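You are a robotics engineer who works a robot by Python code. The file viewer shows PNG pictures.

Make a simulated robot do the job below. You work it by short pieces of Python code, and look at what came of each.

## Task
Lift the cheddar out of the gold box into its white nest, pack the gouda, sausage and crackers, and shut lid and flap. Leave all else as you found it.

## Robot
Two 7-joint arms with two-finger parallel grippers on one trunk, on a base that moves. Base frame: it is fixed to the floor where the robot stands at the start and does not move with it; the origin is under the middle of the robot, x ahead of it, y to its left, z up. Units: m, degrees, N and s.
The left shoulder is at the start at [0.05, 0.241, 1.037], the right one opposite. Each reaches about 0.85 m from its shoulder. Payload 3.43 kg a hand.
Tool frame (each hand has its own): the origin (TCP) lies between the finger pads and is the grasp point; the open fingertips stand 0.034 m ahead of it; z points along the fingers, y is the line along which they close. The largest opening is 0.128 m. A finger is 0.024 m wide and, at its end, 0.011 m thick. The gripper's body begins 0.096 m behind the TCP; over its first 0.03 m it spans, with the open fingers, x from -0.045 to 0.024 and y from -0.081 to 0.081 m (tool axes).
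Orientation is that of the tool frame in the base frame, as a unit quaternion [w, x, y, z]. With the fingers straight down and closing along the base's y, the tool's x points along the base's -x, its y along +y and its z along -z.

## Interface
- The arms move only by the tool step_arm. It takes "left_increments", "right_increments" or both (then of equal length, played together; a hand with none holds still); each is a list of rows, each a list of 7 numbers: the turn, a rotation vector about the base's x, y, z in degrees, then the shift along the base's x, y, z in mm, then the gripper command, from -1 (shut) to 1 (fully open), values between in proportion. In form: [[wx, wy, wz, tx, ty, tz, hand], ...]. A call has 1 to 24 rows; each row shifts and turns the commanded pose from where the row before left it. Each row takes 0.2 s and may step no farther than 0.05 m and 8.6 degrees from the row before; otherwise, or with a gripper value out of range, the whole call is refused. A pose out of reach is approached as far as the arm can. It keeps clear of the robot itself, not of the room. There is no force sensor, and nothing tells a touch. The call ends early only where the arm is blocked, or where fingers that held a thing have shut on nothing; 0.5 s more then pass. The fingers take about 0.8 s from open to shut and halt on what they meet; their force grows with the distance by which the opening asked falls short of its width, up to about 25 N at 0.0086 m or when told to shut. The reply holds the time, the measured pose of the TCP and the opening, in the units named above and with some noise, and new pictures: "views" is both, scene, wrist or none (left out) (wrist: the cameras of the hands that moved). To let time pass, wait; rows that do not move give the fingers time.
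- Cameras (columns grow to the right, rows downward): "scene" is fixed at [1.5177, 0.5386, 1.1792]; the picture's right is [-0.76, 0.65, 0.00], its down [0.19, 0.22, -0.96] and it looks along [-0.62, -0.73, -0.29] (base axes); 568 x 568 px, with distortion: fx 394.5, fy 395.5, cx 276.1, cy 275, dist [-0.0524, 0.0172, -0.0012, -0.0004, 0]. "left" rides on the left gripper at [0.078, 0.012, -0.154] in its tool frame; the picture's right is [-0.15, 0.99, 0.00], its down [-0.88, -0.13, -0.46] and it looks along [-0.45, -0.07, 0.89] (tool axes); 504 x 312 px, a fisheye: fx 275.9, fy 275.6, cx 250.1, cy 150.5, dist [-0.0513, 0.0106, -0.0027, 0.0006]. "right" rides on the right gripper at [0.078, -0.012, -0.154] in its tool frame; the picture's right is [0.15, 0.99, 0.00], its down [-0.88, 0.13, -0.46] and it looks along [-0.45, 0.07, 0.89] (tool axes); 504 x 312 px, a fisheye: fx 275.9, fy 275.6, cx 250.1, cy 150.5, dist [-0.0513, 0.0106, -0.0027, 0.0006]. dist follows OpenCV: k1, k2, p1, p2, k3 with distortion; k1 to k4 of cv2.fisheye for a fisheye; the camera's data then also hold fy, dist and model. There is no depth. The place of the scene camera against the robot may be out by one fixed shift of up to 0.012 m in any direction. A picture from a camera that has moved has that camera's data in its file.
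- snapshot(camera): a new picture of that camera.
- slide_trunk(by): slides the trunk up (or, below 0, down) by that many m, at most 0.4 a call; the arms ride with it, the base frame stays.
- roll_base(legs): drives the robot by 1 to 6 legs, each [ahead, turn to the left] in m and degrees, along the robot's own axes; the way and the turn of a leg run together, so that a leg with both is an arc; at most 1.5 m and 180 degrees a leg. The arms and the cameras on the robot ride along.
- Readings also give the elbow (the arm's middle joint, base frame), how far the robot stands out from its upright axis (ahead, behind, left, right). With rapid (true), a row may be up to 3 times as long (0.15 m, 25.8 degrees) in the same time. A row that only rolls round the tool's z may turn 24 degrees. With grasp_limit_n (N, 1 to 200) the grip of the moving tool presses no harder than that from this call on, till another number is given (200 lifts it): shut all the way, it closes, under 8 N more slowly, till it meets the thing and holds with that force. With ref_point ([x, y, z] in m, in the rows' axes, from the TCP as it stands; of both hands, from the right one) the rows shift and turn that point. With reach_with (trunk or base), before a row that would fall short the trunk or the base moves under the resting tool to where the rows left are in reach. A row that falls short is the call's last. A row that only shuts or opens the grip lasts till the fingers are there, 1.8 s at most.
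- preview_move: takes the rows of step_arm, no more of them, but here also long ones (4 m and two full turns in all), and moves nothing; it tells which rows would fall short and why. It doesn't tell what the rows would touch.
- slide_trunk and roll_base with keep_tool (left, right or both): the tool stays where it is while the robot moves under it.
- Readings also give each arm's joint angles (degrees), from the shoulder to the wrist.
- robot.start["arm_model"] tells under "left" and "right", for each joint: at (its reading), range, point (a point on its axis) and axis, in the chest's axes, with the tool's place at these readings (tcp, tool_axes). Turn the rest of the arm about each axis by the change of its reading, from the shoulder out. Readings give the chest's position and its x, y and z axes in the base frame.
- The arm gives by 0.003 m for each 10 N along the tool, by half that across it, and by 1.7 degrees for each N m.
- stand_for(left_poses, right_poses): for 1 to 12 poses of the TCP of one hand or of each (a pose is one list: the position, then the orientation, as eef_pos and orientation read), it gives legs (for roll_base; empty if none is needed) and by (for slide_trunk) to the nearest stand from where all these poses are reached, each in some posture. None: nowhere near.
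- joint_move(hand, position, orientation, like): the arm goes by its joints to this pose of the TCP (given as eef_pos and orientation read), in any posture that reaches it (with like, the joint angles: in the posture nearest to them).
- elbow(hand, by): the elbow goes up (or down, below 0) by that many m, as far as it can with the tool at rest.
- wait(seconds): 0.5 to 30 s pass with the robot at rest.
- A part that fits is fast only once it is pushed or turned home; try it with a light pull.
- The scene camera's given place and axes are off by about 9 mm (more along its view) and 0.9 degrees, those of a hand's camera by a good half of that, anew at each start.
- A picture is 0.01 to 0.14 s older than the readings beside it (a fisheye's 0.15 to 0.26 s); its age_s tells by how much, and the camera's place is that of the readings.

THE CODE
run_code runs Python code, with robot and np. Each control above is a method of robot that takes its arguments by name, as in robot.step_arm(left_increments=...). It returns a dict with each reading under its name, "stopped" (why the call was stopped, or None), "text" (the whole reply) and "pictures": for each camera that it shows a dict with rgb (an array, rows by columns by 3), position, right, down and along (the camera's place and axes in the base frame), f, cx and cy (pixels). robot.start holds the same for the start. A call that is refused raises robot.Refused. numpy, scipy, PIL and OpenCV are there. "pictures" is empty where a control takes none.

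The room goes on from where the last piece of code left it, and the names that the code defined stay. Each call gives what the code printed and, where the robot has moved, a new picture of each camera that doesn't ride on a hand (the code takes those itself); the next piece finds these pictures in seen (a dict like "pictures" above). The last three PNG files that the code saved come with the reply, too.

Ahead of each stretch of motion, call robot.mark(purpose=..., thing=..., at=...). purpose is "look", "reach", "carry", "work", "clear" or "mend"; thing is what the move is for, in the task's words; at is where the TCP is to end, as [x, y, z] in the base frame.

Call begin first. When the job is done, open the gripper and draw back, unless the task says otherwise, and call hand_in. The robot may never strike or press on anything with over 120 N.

Request:
begin()

```text
The code runs in /workdir/runs/start0.
time_s: 0.0
left_eef_pos: [0.4159, 0.1435, 1.0465]
left_orientation: [0.0, 0.0, 1.0, 0.0]
left_grip_width: 0.1281
left_joint angles: [113.7, 31.8, -75.9, 92.3, -66.8, 114.4, -111.9]
left_elbow: [0.2971, 0.3859, 1.1506]
right_eef_pos: [0.4907, -0.2373, 1.0264]
right_orientation: [0.0, 0.0, 1.0, 0.0]
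right_grip_width: 0.1281
right_joint angles: [110.7, 38.0, -79.7, 79.3, -77.1, 115.2, -134.3]
right_elbow: [0.2883, -0.4155, 1.1306]
trunk travel left (down, up): [-0.208, 0.193]
robot x, y, heading: [0.0032, 0.0015, -0.2]
stands out: [0.539, 0.28, 0.456, 0.484]
chest position: [-0.0005, 0.0011, 1.0368]
chest axes: [[1.0, 0.0, 0.0], [0.0, 1.0, 0.0], [0.0, 0.0, 1.0]]
at 0 s; pictures: scene
```

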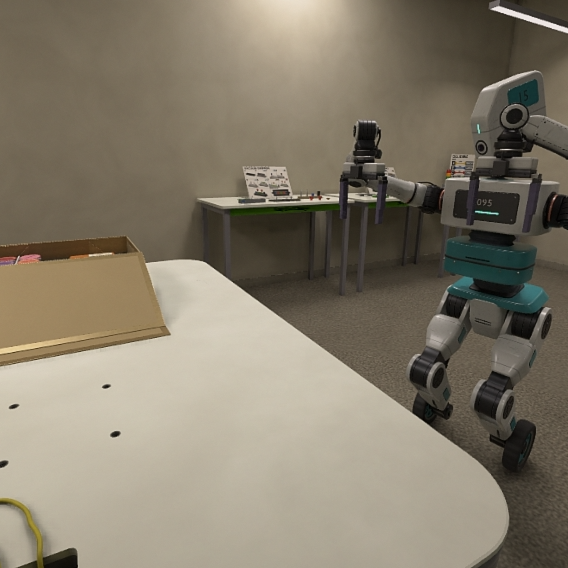

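```python
from PIL import Image
import json
print(robot.start.keys())
print(robot.start['text'])
for c in ['scene','left','right']:
    r=robot.snapshot(camera=c)
    p=r['pictures'][c]
    print(c,{k:v for k,v in p.items() if k!='rgb'})
    im=Image.fromarray(p['rgb']); im=im.resize((im.width*2,im.height*2),Image.LANCZOS); im.save(c+'.png')
print(robot.start['arm_model'])
```

```text
dict_keys(['stopped', 'text', 'time_s', 'left_eef_pos', 'left_orientation', 'left_grip_width', 'left_joint angles', 'left_elbow', 'right_eef_pos', 'right_orientation', 'right_grip_width', 'right_joint angles', 'right_elbow', 'trunk travel left (down, up)', 'robot x, y, heading', 'stands out', 'chest position', 'chest axes', 'pictures', 'arm_model'])
time_s: 0.0
left_eef_pos: [0.4159, 0.1435, 1.0465]
left_orientation: [0.0, 0.0, 1.0, 0.0]
left_grip_width: 0.1281
left_joint angles: [113.7, 31.8, -75.9, 92.3, -66.8, 114.4, -111.9]
left_elbow: [0.2971, 0.3859, 1.1506]
right_eef_pos: [0.4907, -0.2373, 1.0264]
right_orientation: [0.0, 0.0, 1.0, 0.0]
right_grip_width: 0.1281
right_joint angles: [110.7, 38.0, -79.7, 79.3, -77.1, 115.2, -134.3]
right_elbow: [0.2883, -0.4155, 1.1306]
trunk travel left (down, up): [-0.208, 0.193]
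robot x, y, heading: [0.0032, 0.0015, -0.2]
stands out: [0.539, 0.28, 0.456, 0.484]
chest position: [-0.0005, 0.0011, 1.0368]
chest axes: [[1.0, 0.0, 0.0], [0.0, 1.0, 0.0], [0.0, 0.0, 1.0]]
scene {'position': array([1.5177, 0.5386, 1.1792]), 'right': array([-0.7581,  0.6522,  0.    ]), 'down': array([ 0.1876,  0.2181, -0.9577]), 'along': array([-0.6246, -0.726 , -0.2876]), 'f': 394.5, 'cx': 276.1, 'cy': 275.0, 'fy': 395.5, 'dist': array([-0.0524,  0.0172, -0.0012, -0.0004,  0.    ]), 'model': 'radial', 'age_s': 0.043}
left {'position': array([0.338 , 0.1566, 1.201 ]), 'right': array([ 0.1464,  0.9892, -0.001 ]), 'down': array([ 0.8798, -0.1297,  0.4574]), 'along': array([ 0.4523, -0.0679, -0.8893]), 'f': 275.9, 'cx': 250.1, 'cy': 150.5, 'fy': 275.6, 'dist': array([-0.0513,  0.0106, -0.0027,  0.0006]), 'model': 'fisheye', 'age_s': 0.182}
right {'position': array([ 0.4127, -0.2484,  1.1803]), 'right': array([-0.1455,  0.9893,  0.0014]), 'down': array([0.88  , 0.1288, 0.4571]), 'along': array([ 0.4521,  0.0678, -0.8894]), 'f': 275.9, 'cx': 250.1, 'cy': 150.5, 'fy': 275.6, 'dist': array([-0.0513,  0.0106, -0.0027,  0.0006]), 'model': 'fisheye', 'age_s': 0.222}
{'left': {'at': [113.74, 31.85, -75.92, 92.34, -66.8, 114.45, -111.85], 'range': [[-66.0, 170.0], [-23.0, 147.0], [-147.0, 147.0], [2.0, 144.0], [-164.0, 164.0], [-115.0, 115.0], [-172.0, 172.0]], 'point': [[0.05, 0.1768, 0.0], [0.05, 0.2412, 0.0], [0.1223, 0.2902, 0.0318], [0.2985, 0.3883, 0.1146], [0.3468, 0.317, 0.1615], [0.4159, 0.1447, 0.2461], [0.4159, 0.1447, 0.1911]], 'axis': [[0.0, -1.0, 0.0], [-0.4025, 0.0, 0.9154], [-0.7776, -0.5277, -0.3419], [0.508, -0.2067, -0.8362], [-0.3386, 0.8447, -0.4144], [0.9281, 0.3723, 0.0007], [-0.0009, 0.0003, 1.0]], 'slides': [False, False, False, False, False, False, False],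 'tcp': [0.4161, 0.1446, 0.0101], 'tool_axes': [[-1.0, -0.0001, -0.0009], [-0.0001, 1.0, -0.0003], [0.0009, -0.0003, -1.0]]}, 'right': {'at': [110.67, 38.02, -79.73, 79.3, -77.06, 115.16, -134.29], 'range': [[-66.0, 170.0], [-23.0, 147.0], [-147.0, 147.0], [2.0, 144.0], [-164.0, 164.0], [-115.0, 115.0], [-172.0, 172.0]], 'point': [[0.05, -0.1767, 0.0], [0.05, -0.2411, 0.0], [0.1185, -0.2984, 0.0259], [0.2886, -0.4166, 0.0938], [0.3619, -0.3694, 0.1388], [0.4908, -0.2374, 0.2256], [0.4909, -0.2374, 0.1706]], 'axis': [[0.0, -1.0, 0.0], [0.353, 0.0, -0.9356], [0.737, -0.616, 0.2781], [-0.4501, -0.1404, 0.8818], [0.6322, 0.6473, 0.4258], [-0.7154, 0.6987, 0.0], [0.0005, 0.0005, -1.0]], 'slides': [False, False, False, False, False, False, False], 'tcp': [0.4909, -0.2373, -0.0104], 'tool_axes': [[-1.0, 0.0006, -0.0005], [0.0006, 1.0, 0.0005], [0.0005, 0.0005, -1.0]]}}
at 0 s; pictures: scene.png, left.png, right.png
```

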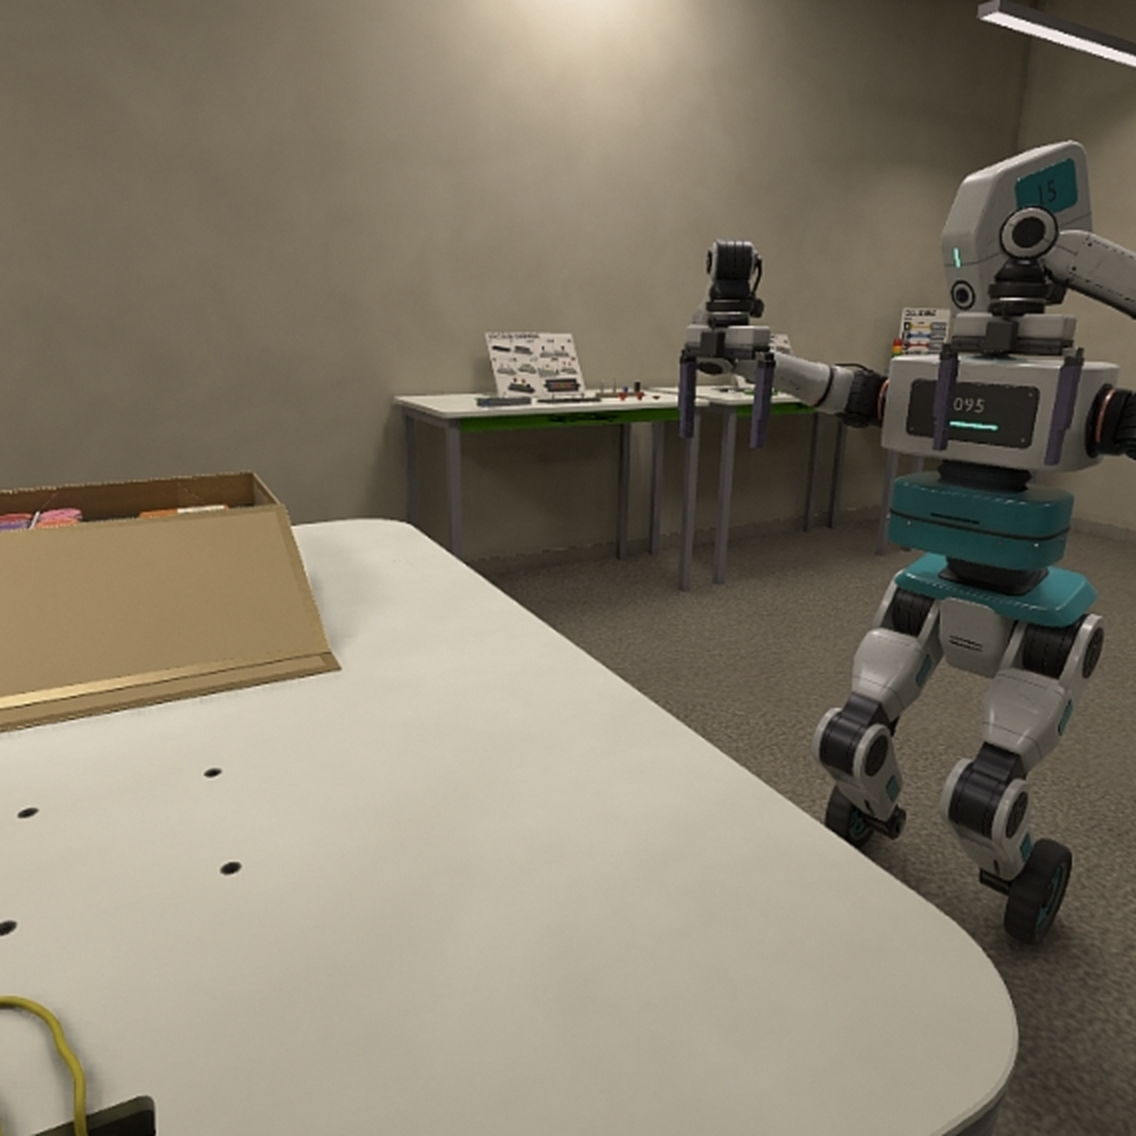

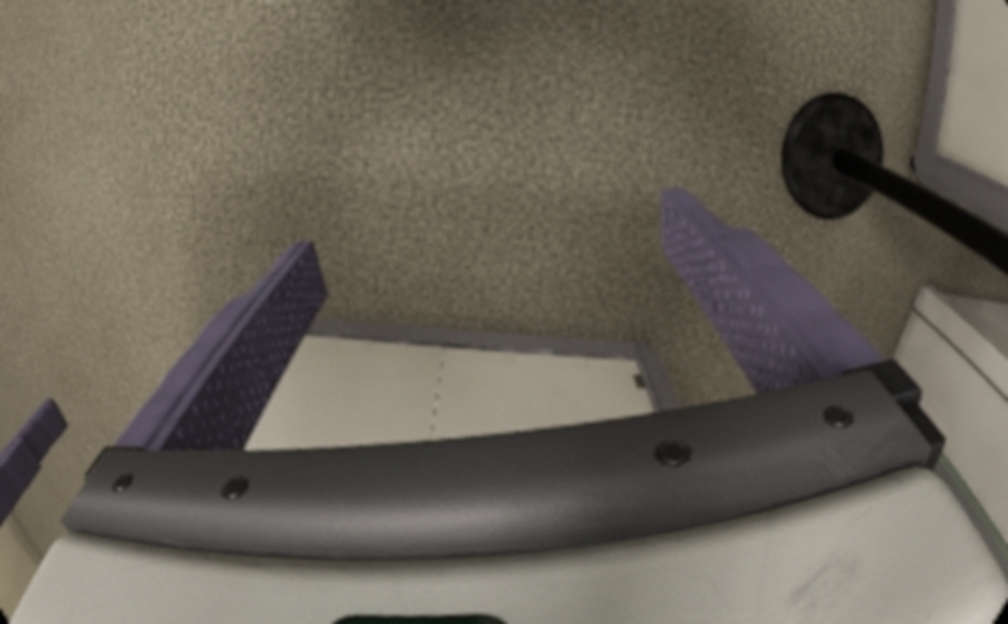

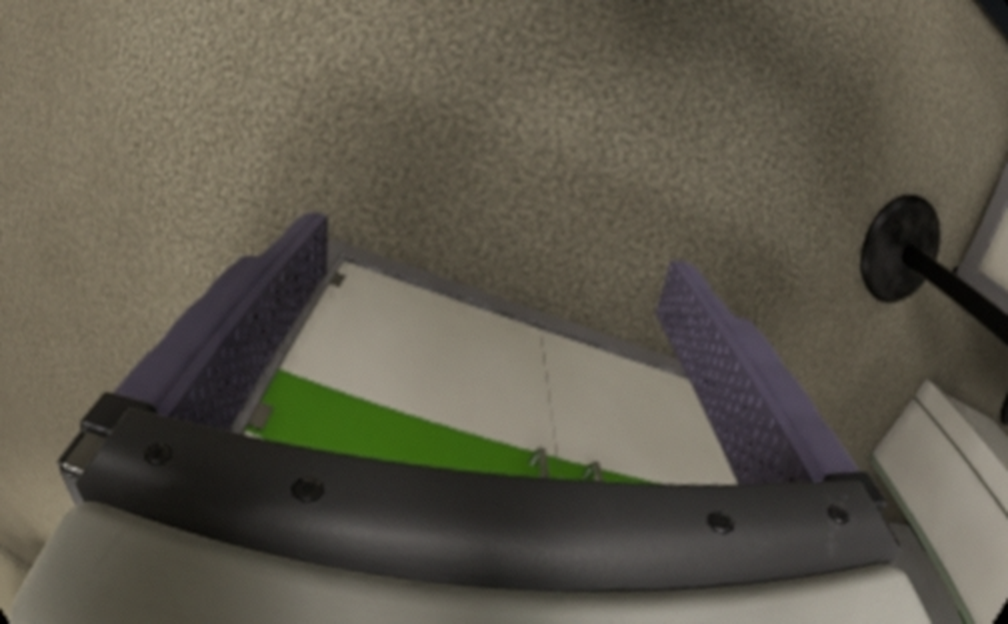

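```python
import cv2
from scipy.spatial.transform import Rotation as R
def ray(p,u,v):
    K=np.array([[p['f'],0,p['cx']],[0,p.get('fy',p['f']),p['cy']],[0,0,1.]])
    pt=np.array([[[u,v]]],float)
    if p['model']=='fisheye':
        x=(u-p['cx'])/p['f']; y=(v-p['cy'])/p['fy']; td=np.hypot(x,y); k=p['dist']; t=td
        for i in range(20):
            t=t-(t*(1+k[0]*t**2+k[1]*t**4+k[2]*t**6+k[3]*t**8)-td)/(1+3*k[0]*t**2+5*k[1]*t**4+7*k[2]*t**6+9*k[3]*t**8)
        s=np.sin(t)/max(td,1e-9)
        d=x*s*p['right']+y*s*p['down']+np.cos(t)*p['along']
    else:
        x,y=cv2.undistortPoints(pt,K,np.array(p['dist']))[0,0]
        d=x*p['right']+y*p['down']+p['along']
    return d/np.linalg.norm(d)
def onz(p,u,v,z):
    d=ray(p,u,v); o=p['position']; return o+d*(z-o[2])/d[2]
def proj(p,P):
    P=np.atleast_2d(np.array(P,float))-p['position']
    X=P@p['right'];Y=P@p['down'];Z=P@p['along']
    k=p['dist']
    if p['model']=='fisheye':
        r=np.hypot(X,Y); t=np.arctan2(r,Z); td=t*(1+k[0]*t**2+k[1]*t**4+k[2]*t**6+k[3]*t**8)
        x=X/np.maximum(r,1e-9)*td;y=Y/np.maximum(r,1e-9)*td
    else:
        a=X/Z;b=Y/Z;r2=a*a+b*b;c=1+k[0]*r2+k[1]*r2**2+k[4]*r2**3
        x=a*c+2*k[2]*a*b+k[3]*(r2+2*a*a); y=b*c+k[2]*(r2+2*b*b)+2*k[3]*a*b
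    return np.stack([x*p['f']+p['cx'],y*p['fy']+p['cy']],1)
def tri(obs):
    A=np.zeros((3,3));b=np.zeros(3)
    for p,u,v in obs:
        d=ray(p,u,v);M=np.eye(3)-np.outer(d,d);A+=M;b+=M@p['position']
    X=np.linalg.solve(A,b)
    return X,[np.round(proj(p,X)[0]-[u,v],1) for p,u,v in obs]
def snap(c): return robot.snapshot(camera=c)['pictures'][c]
S0=snap('scene');L0=snap('left');R0=snap('right')
np.set_printoptions(precision=4,suppress=True)
for z in (0.7,0.75,0.8,0.85,0.9):
    print(z,[onz(S0,u,v,z)[:2] for u,v in [(200,260),(508,510),(350,360),(170,335),(0,365)]])
print('wheel',onz(S0,515,470,0),onz(S0,425,422,0))
print('stand',tri([(L0,416,78),(R0,450,124)]))
print('corner',tri([(L0,322,172),(R0,345,187)]))
print('line',tri([(L0,221,174),(R0,271,169)]))
print('corner2',tri([(L0,463,144),(R0,464,191)]))
```

```text
0.7 [array([ 0.5923, -1.1022]), array([0.9873, 0.4314]), array([ 0.8134, -0.0003]), array([ 1.0856, -0.4215]), array([ 1.4829, -0.5316])]
0.75 [array([ 0.6888, -0.931 ]), array([1.0426, 0.4426]), array([0.8869, 0.056 ]), array([ 1.1307, -0.3213]), array([ 1.4865, -0.42  ])]
0.8 [array([ 0.7854, -0.7598]), array([1.098 , 0.4538]), array([0.9604, 0.1122]), array([ 1.1758, -0.2211]), array([ 1.4902, -0.3083])]
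0.85 [array([ 0.8819, -0.5886]), array([1.1533, 0.465 ]), array([1.0339, 0.1684]), array([ 1.2209, -0.121 ]), array([ 1.4938, -0.1966])]
0.9 [array([ 0.9785, -0.4174]), array([1.2087, 0.4762]), array([1.1074, 0.2246]), array([ 1.266 , -0.0208]), array([ 1.4974, -0.085 ])]
wheel [-0.0081  0.2212  0.    ] [-0.0157 -0.1763  0.    ]
stand (array([ 0.6716,  0.9706, -0.0137]), [array([0.3, 1.2]), array([ 0., -1.])])
corner (array([ 1.2217,  0.4483, -0.1188]), [array([0.4, 1.9]), array([ 0.1, -1.9])])
line (array([ 0.9871, -0.0703,  0.159 ]), [array([0.7, 3.9]), array([ 0.3, -4.2])])
corner2 (array([ 1.1219,  1.4386, -0.0238]), [array([0.2, 0.8]), array([-0. , -0.8])])
at 0 s; pictures: none, as the robot has not moved
```

```python
def avg(c,n=6):
    ps=[snap(c) for i in range(n)]
    p=dict(ps[-1]); p['rgb']=np.mean([q['rgb'].astype(float) for q in ps],0).round().astype(np.uint8)
    for k in ['position','right','down','along']:
        p[k]=np.mean([q[k] for q in ps],0)
    return p
from PIL import ImageDraw
def crop(p,box,s,name,grid=20,pts=None,gain=1.0):
    a=p['rgb']
    if gain!=1: a=np.clip(a*float(gain),0,255).astype(np.uint8)
    im=Image.fromarray(a).crop(box).resize((int((box[2]-box[0])*s),int((box[3]-box[1])*s)),Image.BICUBIC)
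    d=ImageDraw.Draw(im)
    if grid:
        for u in range((box[0]//grid+1)*grid,box[2],grid):
            x=(u+.5-box[0])*s; d.line([(x,0),(x,8)],fill=(255,255,0)); d.text((x+2,8),str(u),fill=(255,255,0))
        for v in range((box[1]//grid+1)*grid,box[3],grid):
            y=(v+.5-box[1])*s; d.line([(0,y),(8,y)],fill=(255,255,0)); d.text((10,y-5),str(v),fill=(255,255,0))
    if pts is not None:
        for u,v in pts:
            x=(u+.5-box[0])*s;y=(v+.5-box[1])*s; d.ellipse([x-2,y-2,x+2,y+2],outline=(0,255,255))
    im.save(name)
S0=avg('scene')
crop(S0,(0,215,220,385),5,'a.png')
```

```text
at 0 s; pictures: a.png
```

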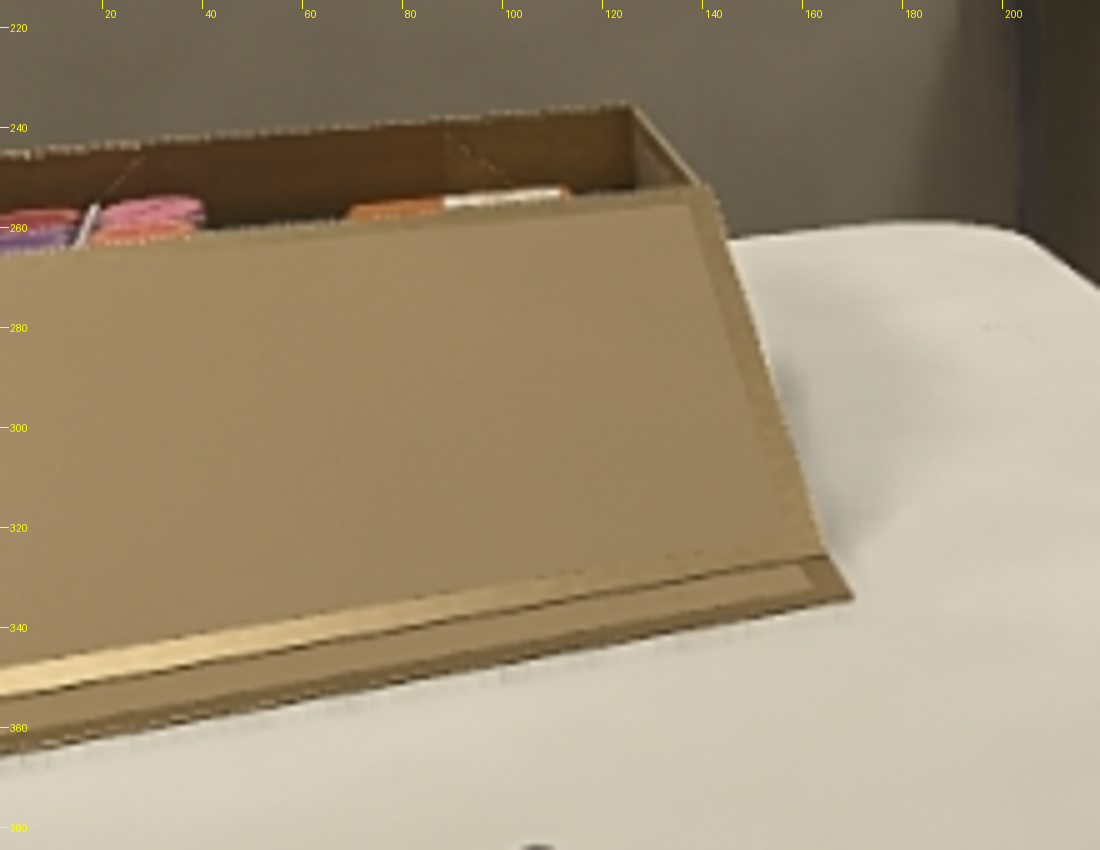

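```python
ST={}
def upd(r):
    for k,v in r.items():
        if k not in('pictures',): ST[k]=v
    return r
upd(robot.start)
def q2R(q): return R.from_quat([q[1],q[2],q[3],q[0]])
def R2q(r):
    q=r.as_quat(); return [q[3],q[0],q[1],q[2]]
def pose(h): return np.array(ST[h+'_eef_pos'],float), q2R(ST[h+'_orientation'])
robot.mark(purpose='look',thing='gold box and goods',at=[0.56,-0.24,1.36])
r=upd(robot.slide_trunk(by=0.18)); print(r['text'])
row=[0,-7,0,12,0,25,1]
print(robot.preview_move(left_increments=[row]*6,right_increments=[row]*6)['text'])
r=upd(robot.step_arm(left_increments=[row]*6,right_increments=[row]*6)); print(r['text'])
L1=avg('left');R1=avg('right')
def show(p,name,s=2.5,flip=True):
    im=Image.fromarray(p['rgb']); im=im.resize((int(im.width*s),int(im.height*s)),Image.BICUBIC)
    if flip: im=im.rotate(180)
    im.save(name)
crop(L1,(0,0,504,312),2.5,'l.png');crop(R1,(0,0,504,312),2.5,'r.png')
```

```text
time_s: 2.6
left_eef_pos: [0.4153, 0.1441, 1.2255]
left_orientation: [0.0, 0.0, 1.0, 0.0]
left_grip_width: 0.1281
left_joint angles: [113.4, 31.9, -75.7, 92.5, -67.0, 114.4, -111.7]
left_elbow: [0.2996, 0.3901, 1.3294]
right_eef_pos: [0.4904, -0.2383, 1.2062]
right_orientation: [0.0, 0.0, 1.0, 0.0]
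right_grip_width: 0.1281
right_joint angles: [110.5, 38.1, -79.8, 79.6, -77.2, 115.0, -134.2]
right_elbow: [0.2895, -0.4142, 1.3127]
trunk travel left (down, up): [-0.388, 0.013]
robot x, y, heading: [0.0032, 0.0015, -0.2]
stands out: [0.539, 0.28, 0.456, 0.485]
chest position: [0.0001, -0.0004, 1.2197]
chest axes: [[1.0, 0.0, 0.0003], [0.0, 1.0, 0.0], [-0.0003, 0.0, 1.0]]
every row is in reach
time_s: 4.4
left_eef_pos: [0.4897, 0.1443, 1.3764]
left_orientation: [0.357, 0.0, 0.934, 0.002]
left_grip_width: 0.1281
left_joint angles: [137.9, 33.1, -87.1, 93.2, -84.7, 96.0, -119.5]
left_elbow: [0.2333, 0.3948, 1.4166]
right_eef_pos: [0.562, -0.2358, 1.3563]
right_orientation: [0.359, 0.0, 0.933, 0.002]
right_grip_width: 0.1281
right_joint angles: [129.1, 41.4, -86.1, 85.6, -92.3, 91.7, -135.8]
right_elbow: [0.2398, -0.4331, 1.3706]
left joints allow a turn about the tool's z of: [50.0, -290.0]
right joints allow a turn about the tool's z of: [310.0, -30.0]
trunk travel left (down, up): [-0.388, 0.013]
robot x, y, heading: [0.0032, 0.0015, -0.2]
stands out: [0.594, 0.28, 0.456, 0.496]
chest position: [0.0008, 0.0008, 1.2172]
chest axes: [[1.0, 0.0, 0.0001], [0.0, 1.0, -0.0001], [-0.0001, 0.0001, 1.0]]
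at 4 s; pictures: scene, l.png, r.png
```

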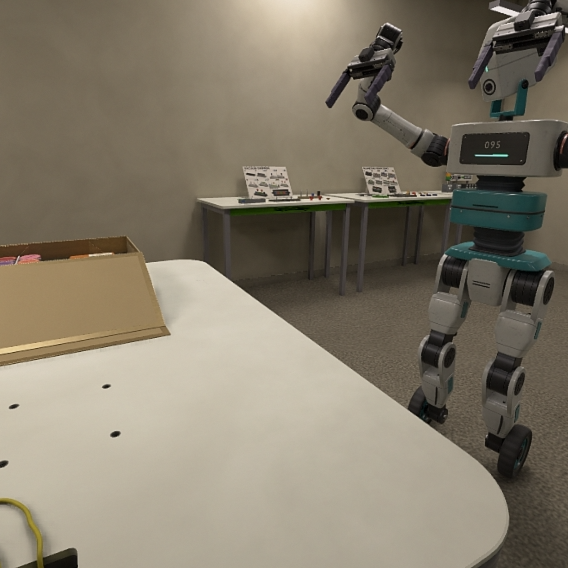

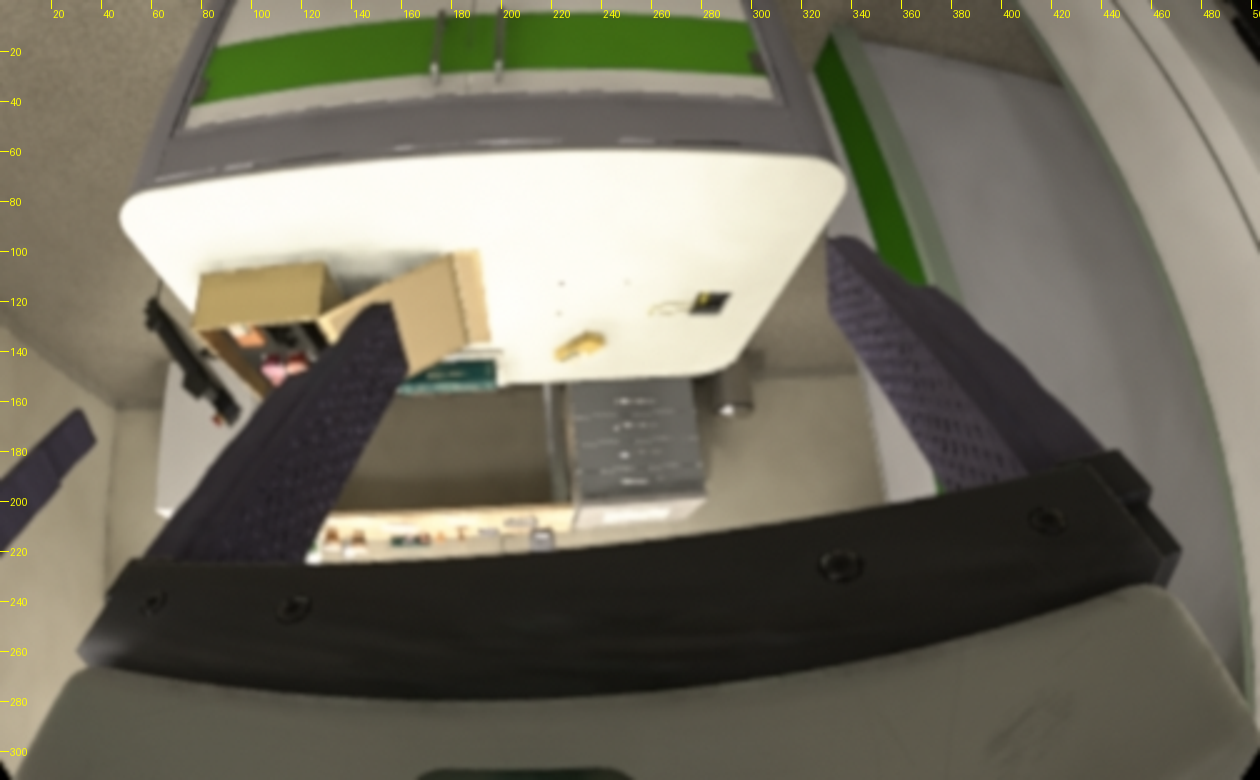

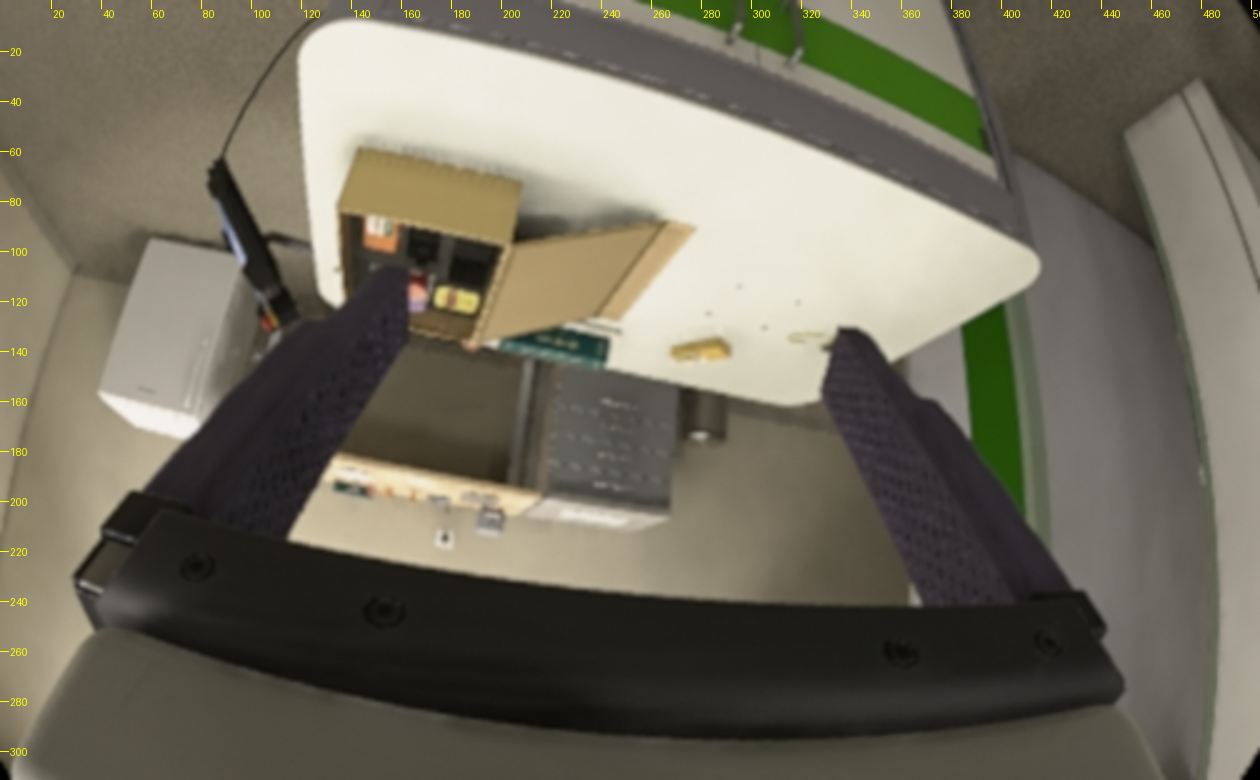

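```python
crop(R1,(60,0,300,170),5,'r.png',grid=10);crop(L1,(30,50,270,200),5,'l.png',grid=10)
print('flap corner',tri([(S0,170,334),(L1,191,99.5),(R1,277.5,90.5)]))
print('hinge corner',tri([(S0,141,252),(L1,126,127),(R1,204,96)]))
print('front top corner',tri([(S0,126,235.5),(L1,77,130),(R1,135,83)]))
print('hole',tri([(S0,106,386),(L1,224,113),(R1,295,114)]))
print('hole',tri([(S0,14,406),(L1,223,125),(R1,283,125)]))
print('hole',tri([(S0,115,434),(L1,250,112),(R1,319,120.5)]))
```

```text
flap corner (array([ 1.2212, -0.1162,  0.8526]), [array([0.9, 0.6]), array([0.4, 1.8]), array([-0.2, -1.6])])
hinge corner (array([ 1.1617, -0.3669,  0.9576]), [array([1.8, 1.2]), array([1.2, 1.5]), array([-1.6, -0.9])])
front top corner (array([ 1.1138, -0.594 ,  0.957 ]), [array([1.3, 1.5]), array([0.9, 3. ]), array([-0.7, -2.4])])
hole (array([ 1.3761, -0.0118,  0.8506]), [array([1.9, 1.4]), array([0.3, 1.8]), array([-0.4, -1.2])])
hole (array([ 1.4915, -0.0387,  0.8509]), [array([3.1, 2.4]), array([0.5, 1.9]), array([-0.5, -1.1])])
hole (array([1.4026, 0.102 , 0.8489]), [array([2.7, 1.3]), array([0.6, 1.5]), array([-0.7, -1.1])])
at 4 s; pictures: r.png, l.png
```

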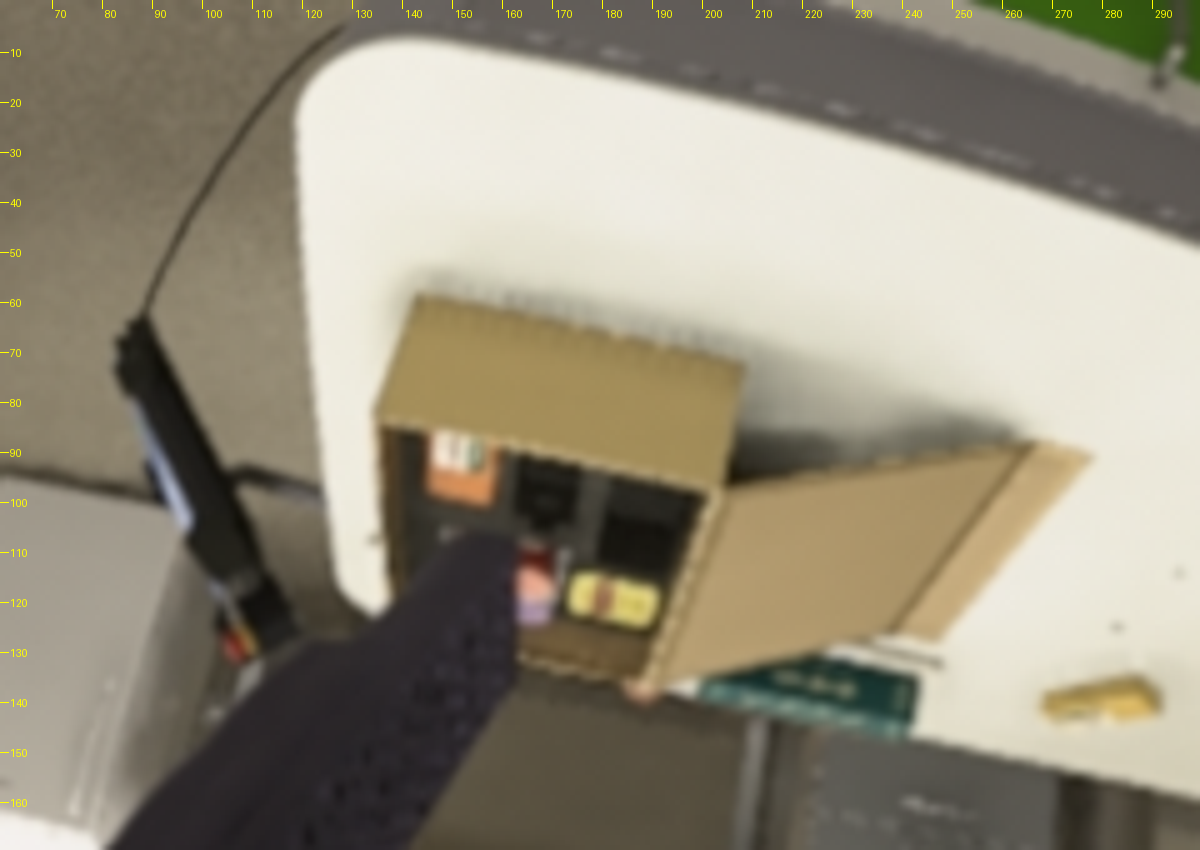

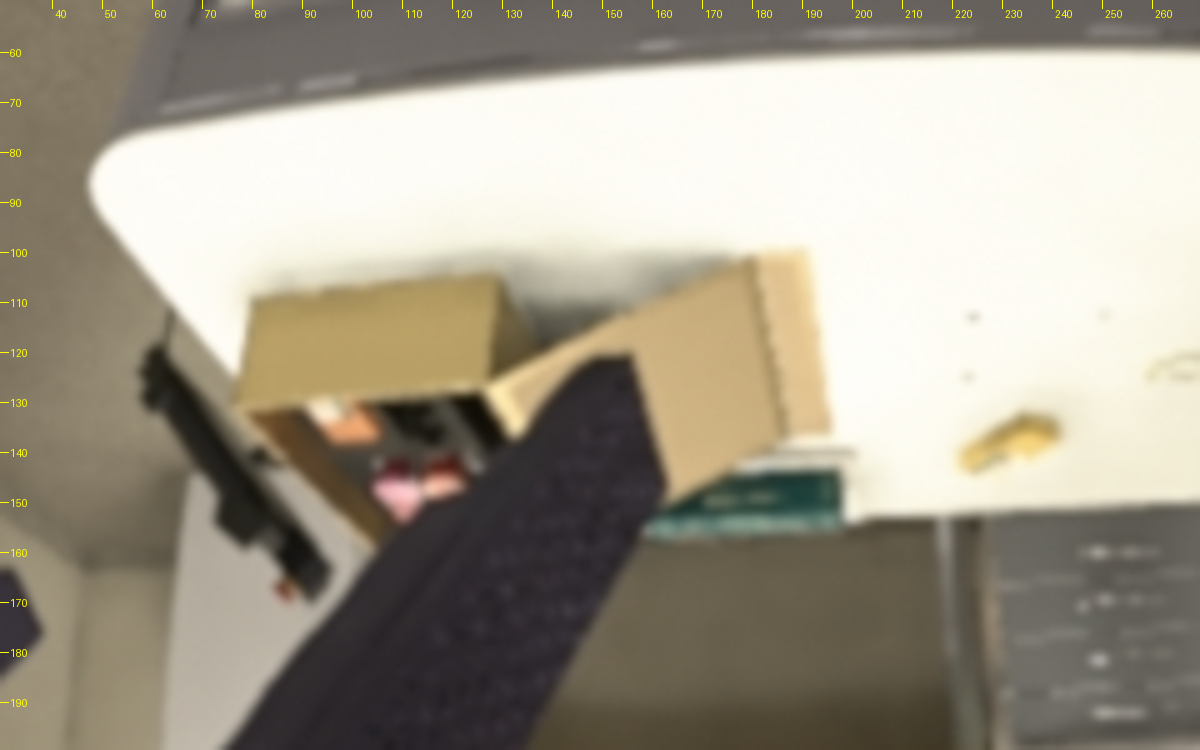

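```python
def ortho(p,z,x0,x1,y0,y1,res,name,frame=None,grid=0.1,gain=1,gamma=1,pts=None):
    # picture: x to the right, y up
    xs=np.arange(x0,x1,res);ys=np.arange(y1,y0,-res)
    X,Y=np.meshgrid(xs,ys);P=np.stack([X.ravel(),Y.ravel(),np.full(X.size,z)],1)
    if frame is not None: P=frame(P)
    uv=proj(p,P).astype(np.float32)
    uv[((P-p['position'])@p['along'])<=0.01]=-100
    a=cv2.remap(p['rgb'],uv[:,0].reshape(X.shape),uv[:,1].reshape(X.shape),cv2.INTER_CUBIC)
    a=np.clip(255*(a/255.*gain)**gamma,0,255).astype(np.uint8)
    im=Image.fromarray(a);d=ImageDraw.Draw(im,'RGBA')
    for g in np.arange(np.ceil(x0/grid)*grid,x1,grid):
        u=(g-x0)/res; d.line([(u,0),(u,im.height)],fill=(0,255,255,60)); d.text((u+2,2),'%.2f'%g,fill=(255,0,255))
    for g in np.arange(np.ceil(y0/grid)*grid,y1,grid):
        v=(y1-g)/res; d.line([(0,v),(im.width,v)],fill=(0,255,255,60)); d.text((2,v+2),'%.2f'%g,fill=(255,0,255))
    if pts is not None:
        for x,y in pts:
            u=(x-x0)/res;v=(y1-y)/res;d.ellipse([u-3,v-3,u+3,v+3],outline=(0,255,0))
    if name: im.save(name)
    return im
ortho(R1,0.85,0.7,2.4,-1.1,0.7,0.0016,'r.png');ortho(L1,0.85,0.7,2.4,-1.1,0.7,0.0016,'l.png')
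print('pendant tip',tri([(L1,61,120),(R1,87,64)]))
print('estop',tri([(L1,86.5,167.5),(R1,106,129)]))
print('pendant end',tri([(L1,95,165),(R1,118,126)]))
print('teal corner',tri([(L1,197,144),(R1,243,135)]),tri([(L1,198,154),(R1,242,146)]))
print('far flap',tri([(L1,196,136),(R1,247,128)]))
print('far hinge',onz(R1,190,137,0.957))
```

```text
pendant tip (array([ 1.4231, -1.0651,  0.6563]), [array([0.4, 1.6]), array([ 0.2, -1.9])])
estop (array([ 1.5041, -0.8511,  0.9673]), [array([0.2, 2.3]), array([ 0.5, -2.7])])
pendant end (array([ 1.5168, -0.7973,  0.9471]), [array([0.2, 1.1]), array([ 0.2, -1.3])])
teal corner (array([ 1.608 , -0.2046,  0.8737]), [array([0.1, 1. ]), array([ 0.2, -1.1])]) (array([ 1.6143, -0.2028,  0.928 ]), [array([0.1, 1.1]), array([ 0.2, -1.2])])
far flap (array([ 1.5502, -0.192 ,  0.8583]), [array([0.2, 1.7]), array([ 0.3, -1.8])])
far hinge [ 1.5314 -0.4413  0.957 ]
at 4 s; pictures: r.png, l.png
```

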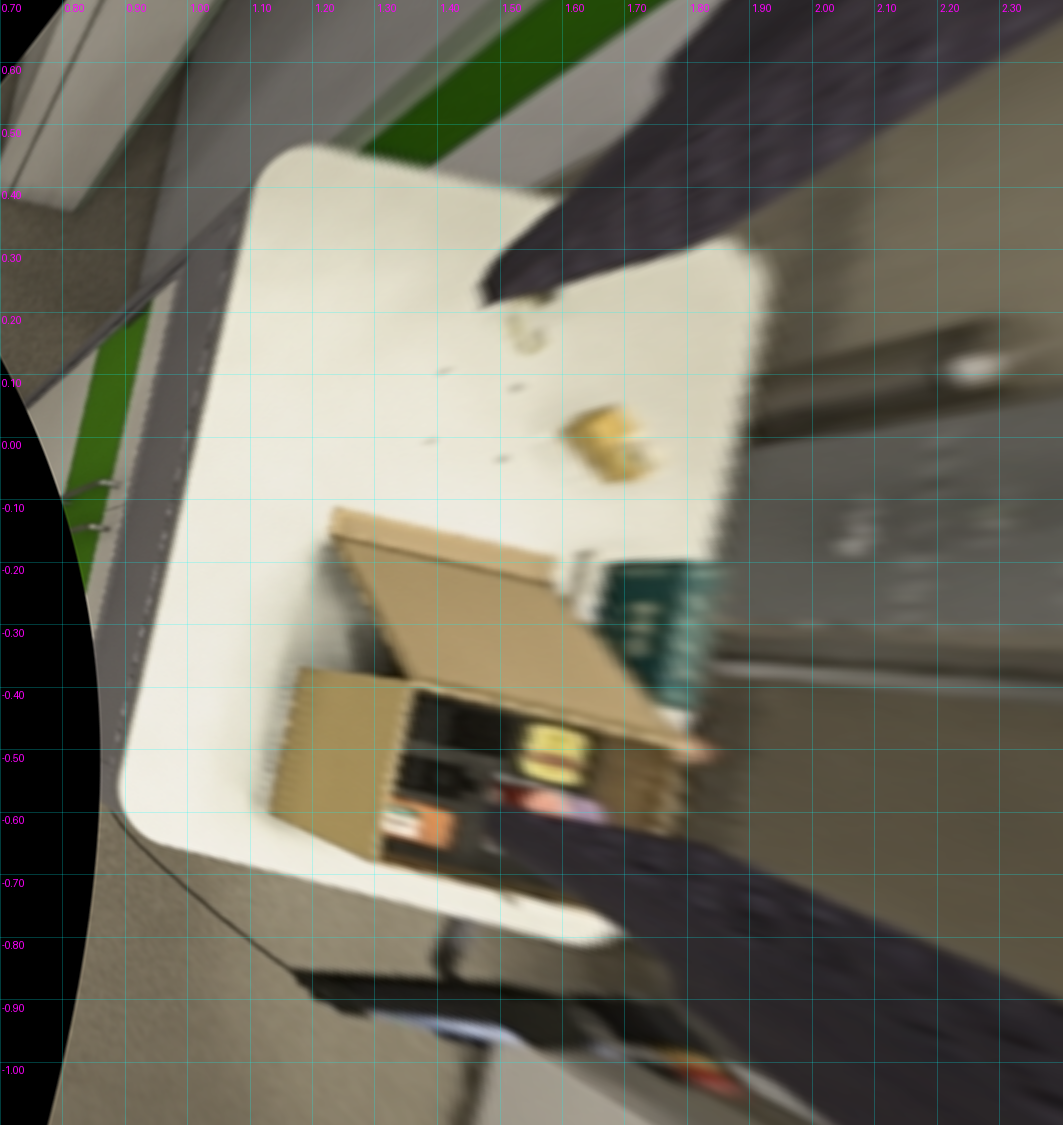

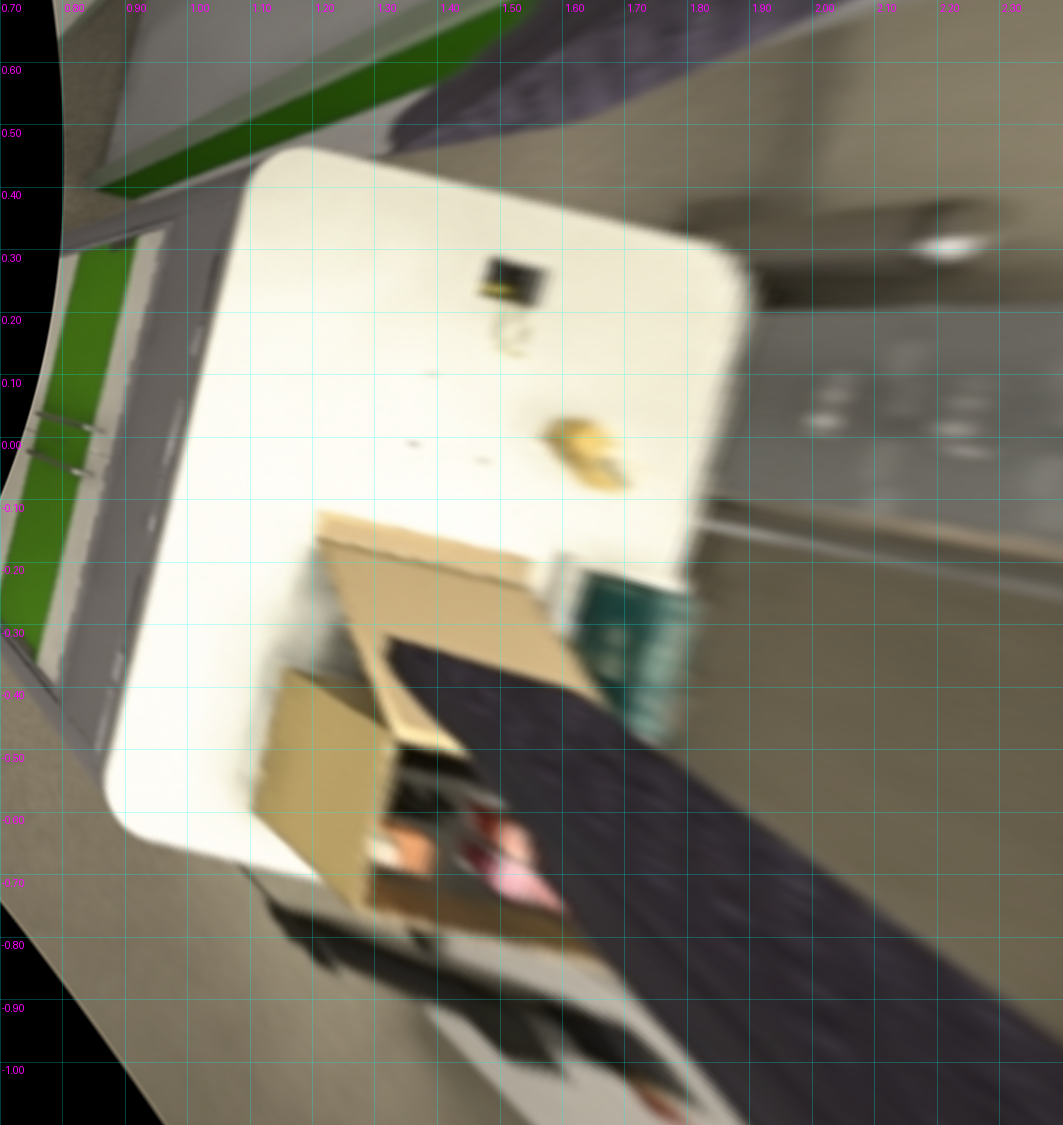

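```python
print([onz(S0,u,v,0)[:2] for u,v in [(343,295),(358,292),(311,279),(260,280),(403,265)]])
print([onz(R1,u,v,0)[:2] for u,v in [(30,107),(58,112),(60,95),(90,98),(120,104),(0,80)]])
ortho(S0,0,-1.5,2.0,-3.2,0.5,0.004,'a.png',grid=0.5)
ortho(R1,0,0,4.5,-3.2,1.5,0.005,'r.png',grid=0.5)
```

```text
[array([-1.0918, -1.5806]), array([-1.2582, -1.5437]), array([-1.2183, -2.1032]), array([-0.8087, -2.4117]), array([-2.3981, -1.792 ])]
[array([ 3.4579, -3.5205]), array([ 3.5429, -2.9191]), array([ 3.0113, -2.5509]), array([ 3.0349, -2.0558]), array([ 3.1221, -1.6493]), array([ 2.6567, -3.6178])]
at 4 s; pictures: a.png, r.png
```

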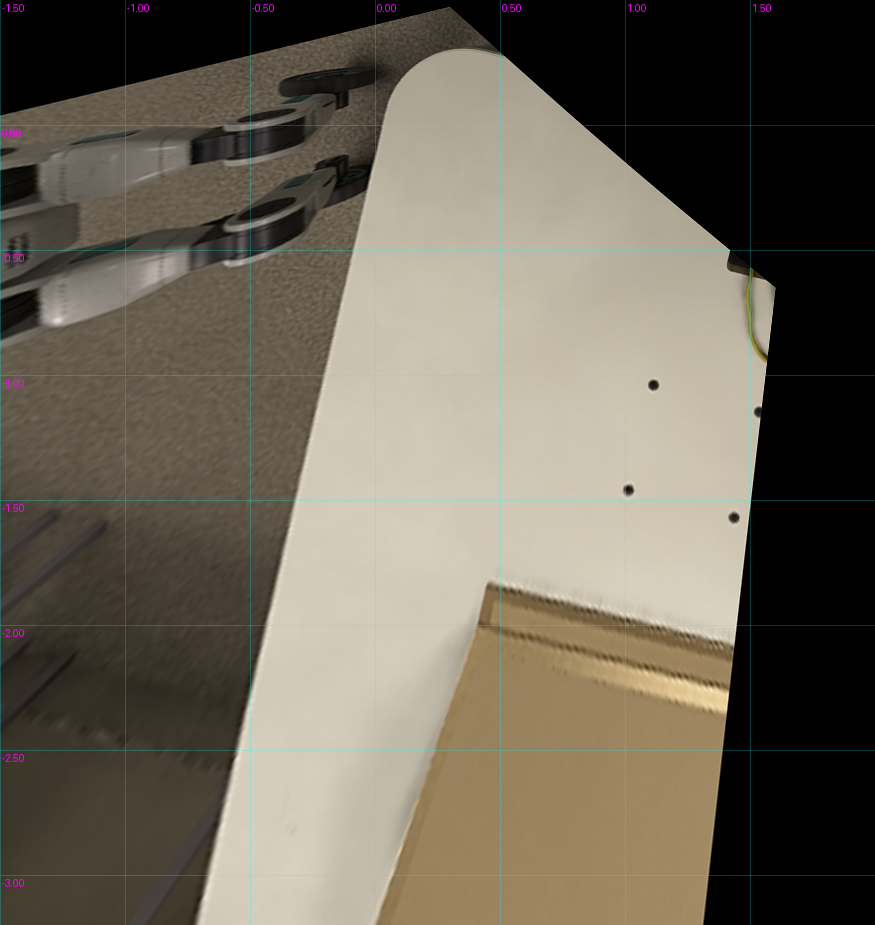

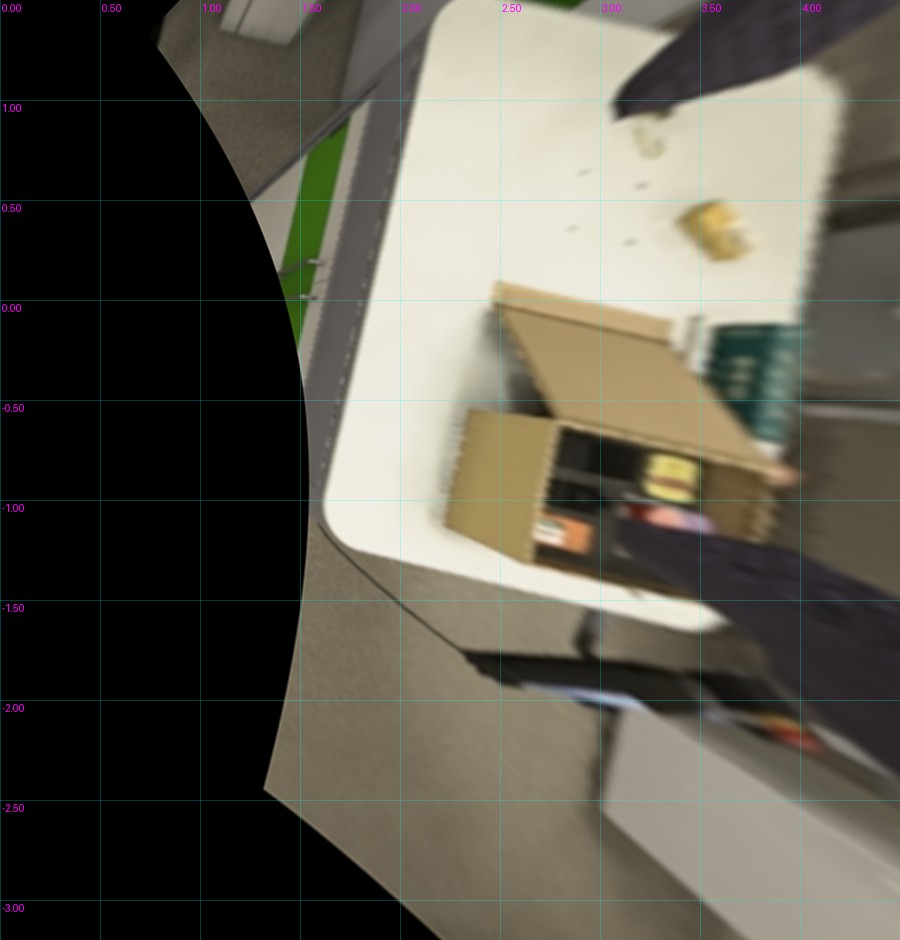

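```python
robot.mark(purpose='reach',thing='cheddar',at=[1.2,-1.1,1.37])
r=upd(robot.roll_base(legs=[[0.1,-76]])); print(r['text'])
L2=avg('left',3);R2=avg('right',3)
show(L2,'l.png',2);show(R2,'r.png',2)
```

```text
time_s: 8.2
left_eef_pos: [0.3255, -0.5004, 1.3768]
left_orientation: [0.282, 0.581, 0.73, -0.223]
left_grip_width: 0.1281
left_joint angles: [137.8, 33.4, -86.9, 93.4, -84.8, 95.8, -119.7]
left_elbow: [0.5088, -0.1942, 1.4173]
right_eef_pos: [-0.0312, -0.6592, 1.3569]
right_orientation: [0.281, 0.581, 0.73, -0.223]
right_grip_width: 0.1281
right_joint angles: [129.1, 41.5, -86.1, 85.7, -92.3, 91.8, -135.8]
right_elbow: [-0.2928, -0.3906, 1.372]
trunk travel left (down, up): [-0.388, 0.014]
robot x, y, heading: [0.075, -0.0586, -76.9]
stands out: [0.593, 0.28, 0.457, 0.496]
chest position: [0.0737, -0.0565, 1.2164]
chest axes: [[0.2254, -0.9743, 0.0004], [0.9743, 0.2254, -0.0002], [0.0001, 0.0005, 1.0]]
at 8 s; pictures: scene, l.png, r.png
```

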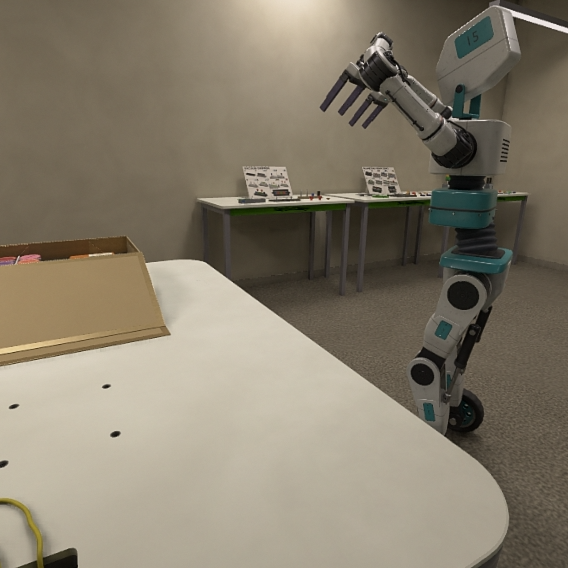

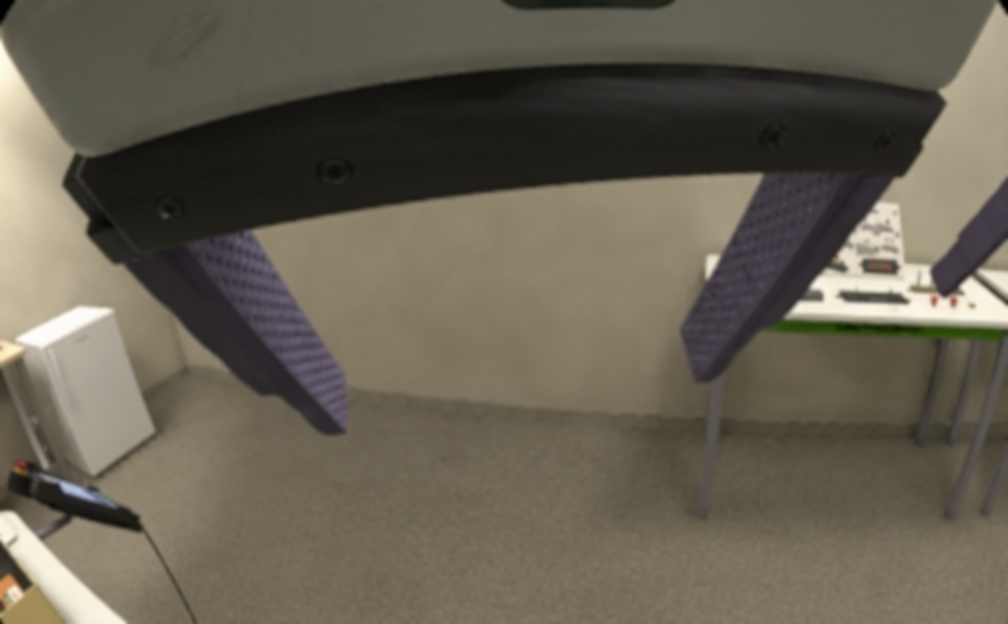

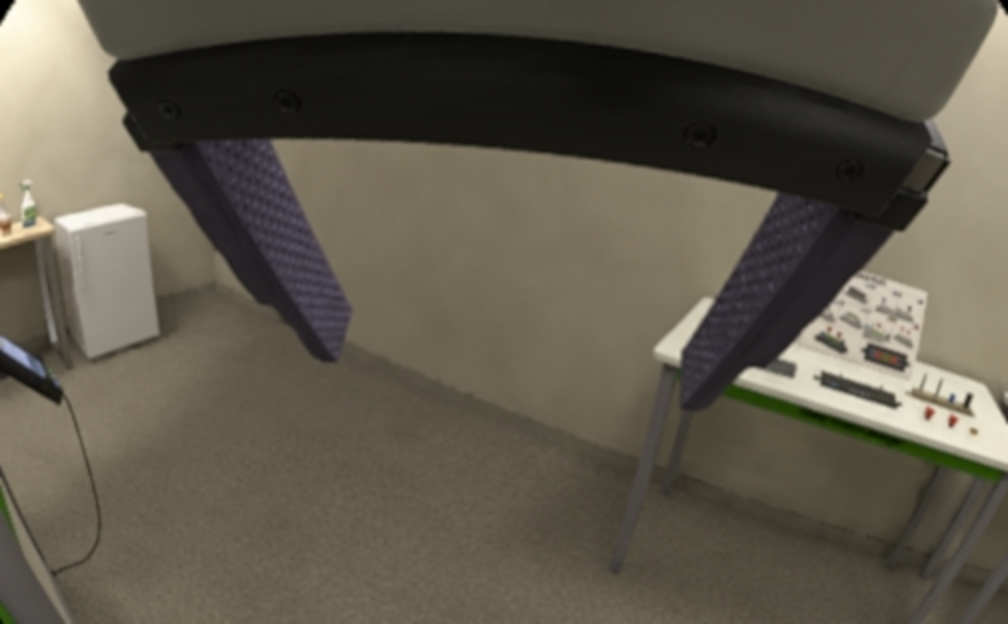

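```python
print(onz(L2,503-352,311-259,0),onz(R2,503-308,311-285,0))
r=upd(robot.roll_base(legs=[[1.12,0],[0.49,96]])); print(r['text'])
L3=avg('left',4);R3=avg('right',4)
crop(L3,(0,0,504,312),2.5,'l.png');crop(R3,(0,0,504,312),2.5,'r.png')
```

```text
[-0.1337 -1.8864  0.    ] [-0.1394 -1.9347  0.    ]
time_s: 18.1
left_eef_pos: [1.1358, -1.0463, 1.3756]
left_orientation: [0.353, -0.159, 0.92, 0.061]
left_grip_width: 0.1281
left_joint angles: [137.7, 33.4, -86.9, 93.4, -84.8, 95.8, -119.7]
left_elbow: [0.8084, -0.8993, 1.4156]
right_eef_pos: [1.3322, -1.381, 1.3552]
right_orientation: [0.353, -0.159, 0.92, 0.062]
right_grip_width: 0.1281
right_joint angles: [129.0, 41.6, -86.0, 85.8, -92.4, 91.8, -135.7]
right_elbow: [1.096, -1.6737, 1.3728]
trunk travel left (down, up): [-0.388, 0.014]
robot x, y, heading: [0.7216, -1.344, 19.8]
stands out: [0.593, 0.28, 0.457, 0.496]
chest position: [0.7234, -1.349, 1.2171]
chest axes: [[0.9414, 0.3373, 0.0003], [-0.3373, 0.9414, 0.0], [-0.0003, -0.0001, 1.0]]
cut short: leg 2
at 18 s; pictures: scene, l.png, r.png
```

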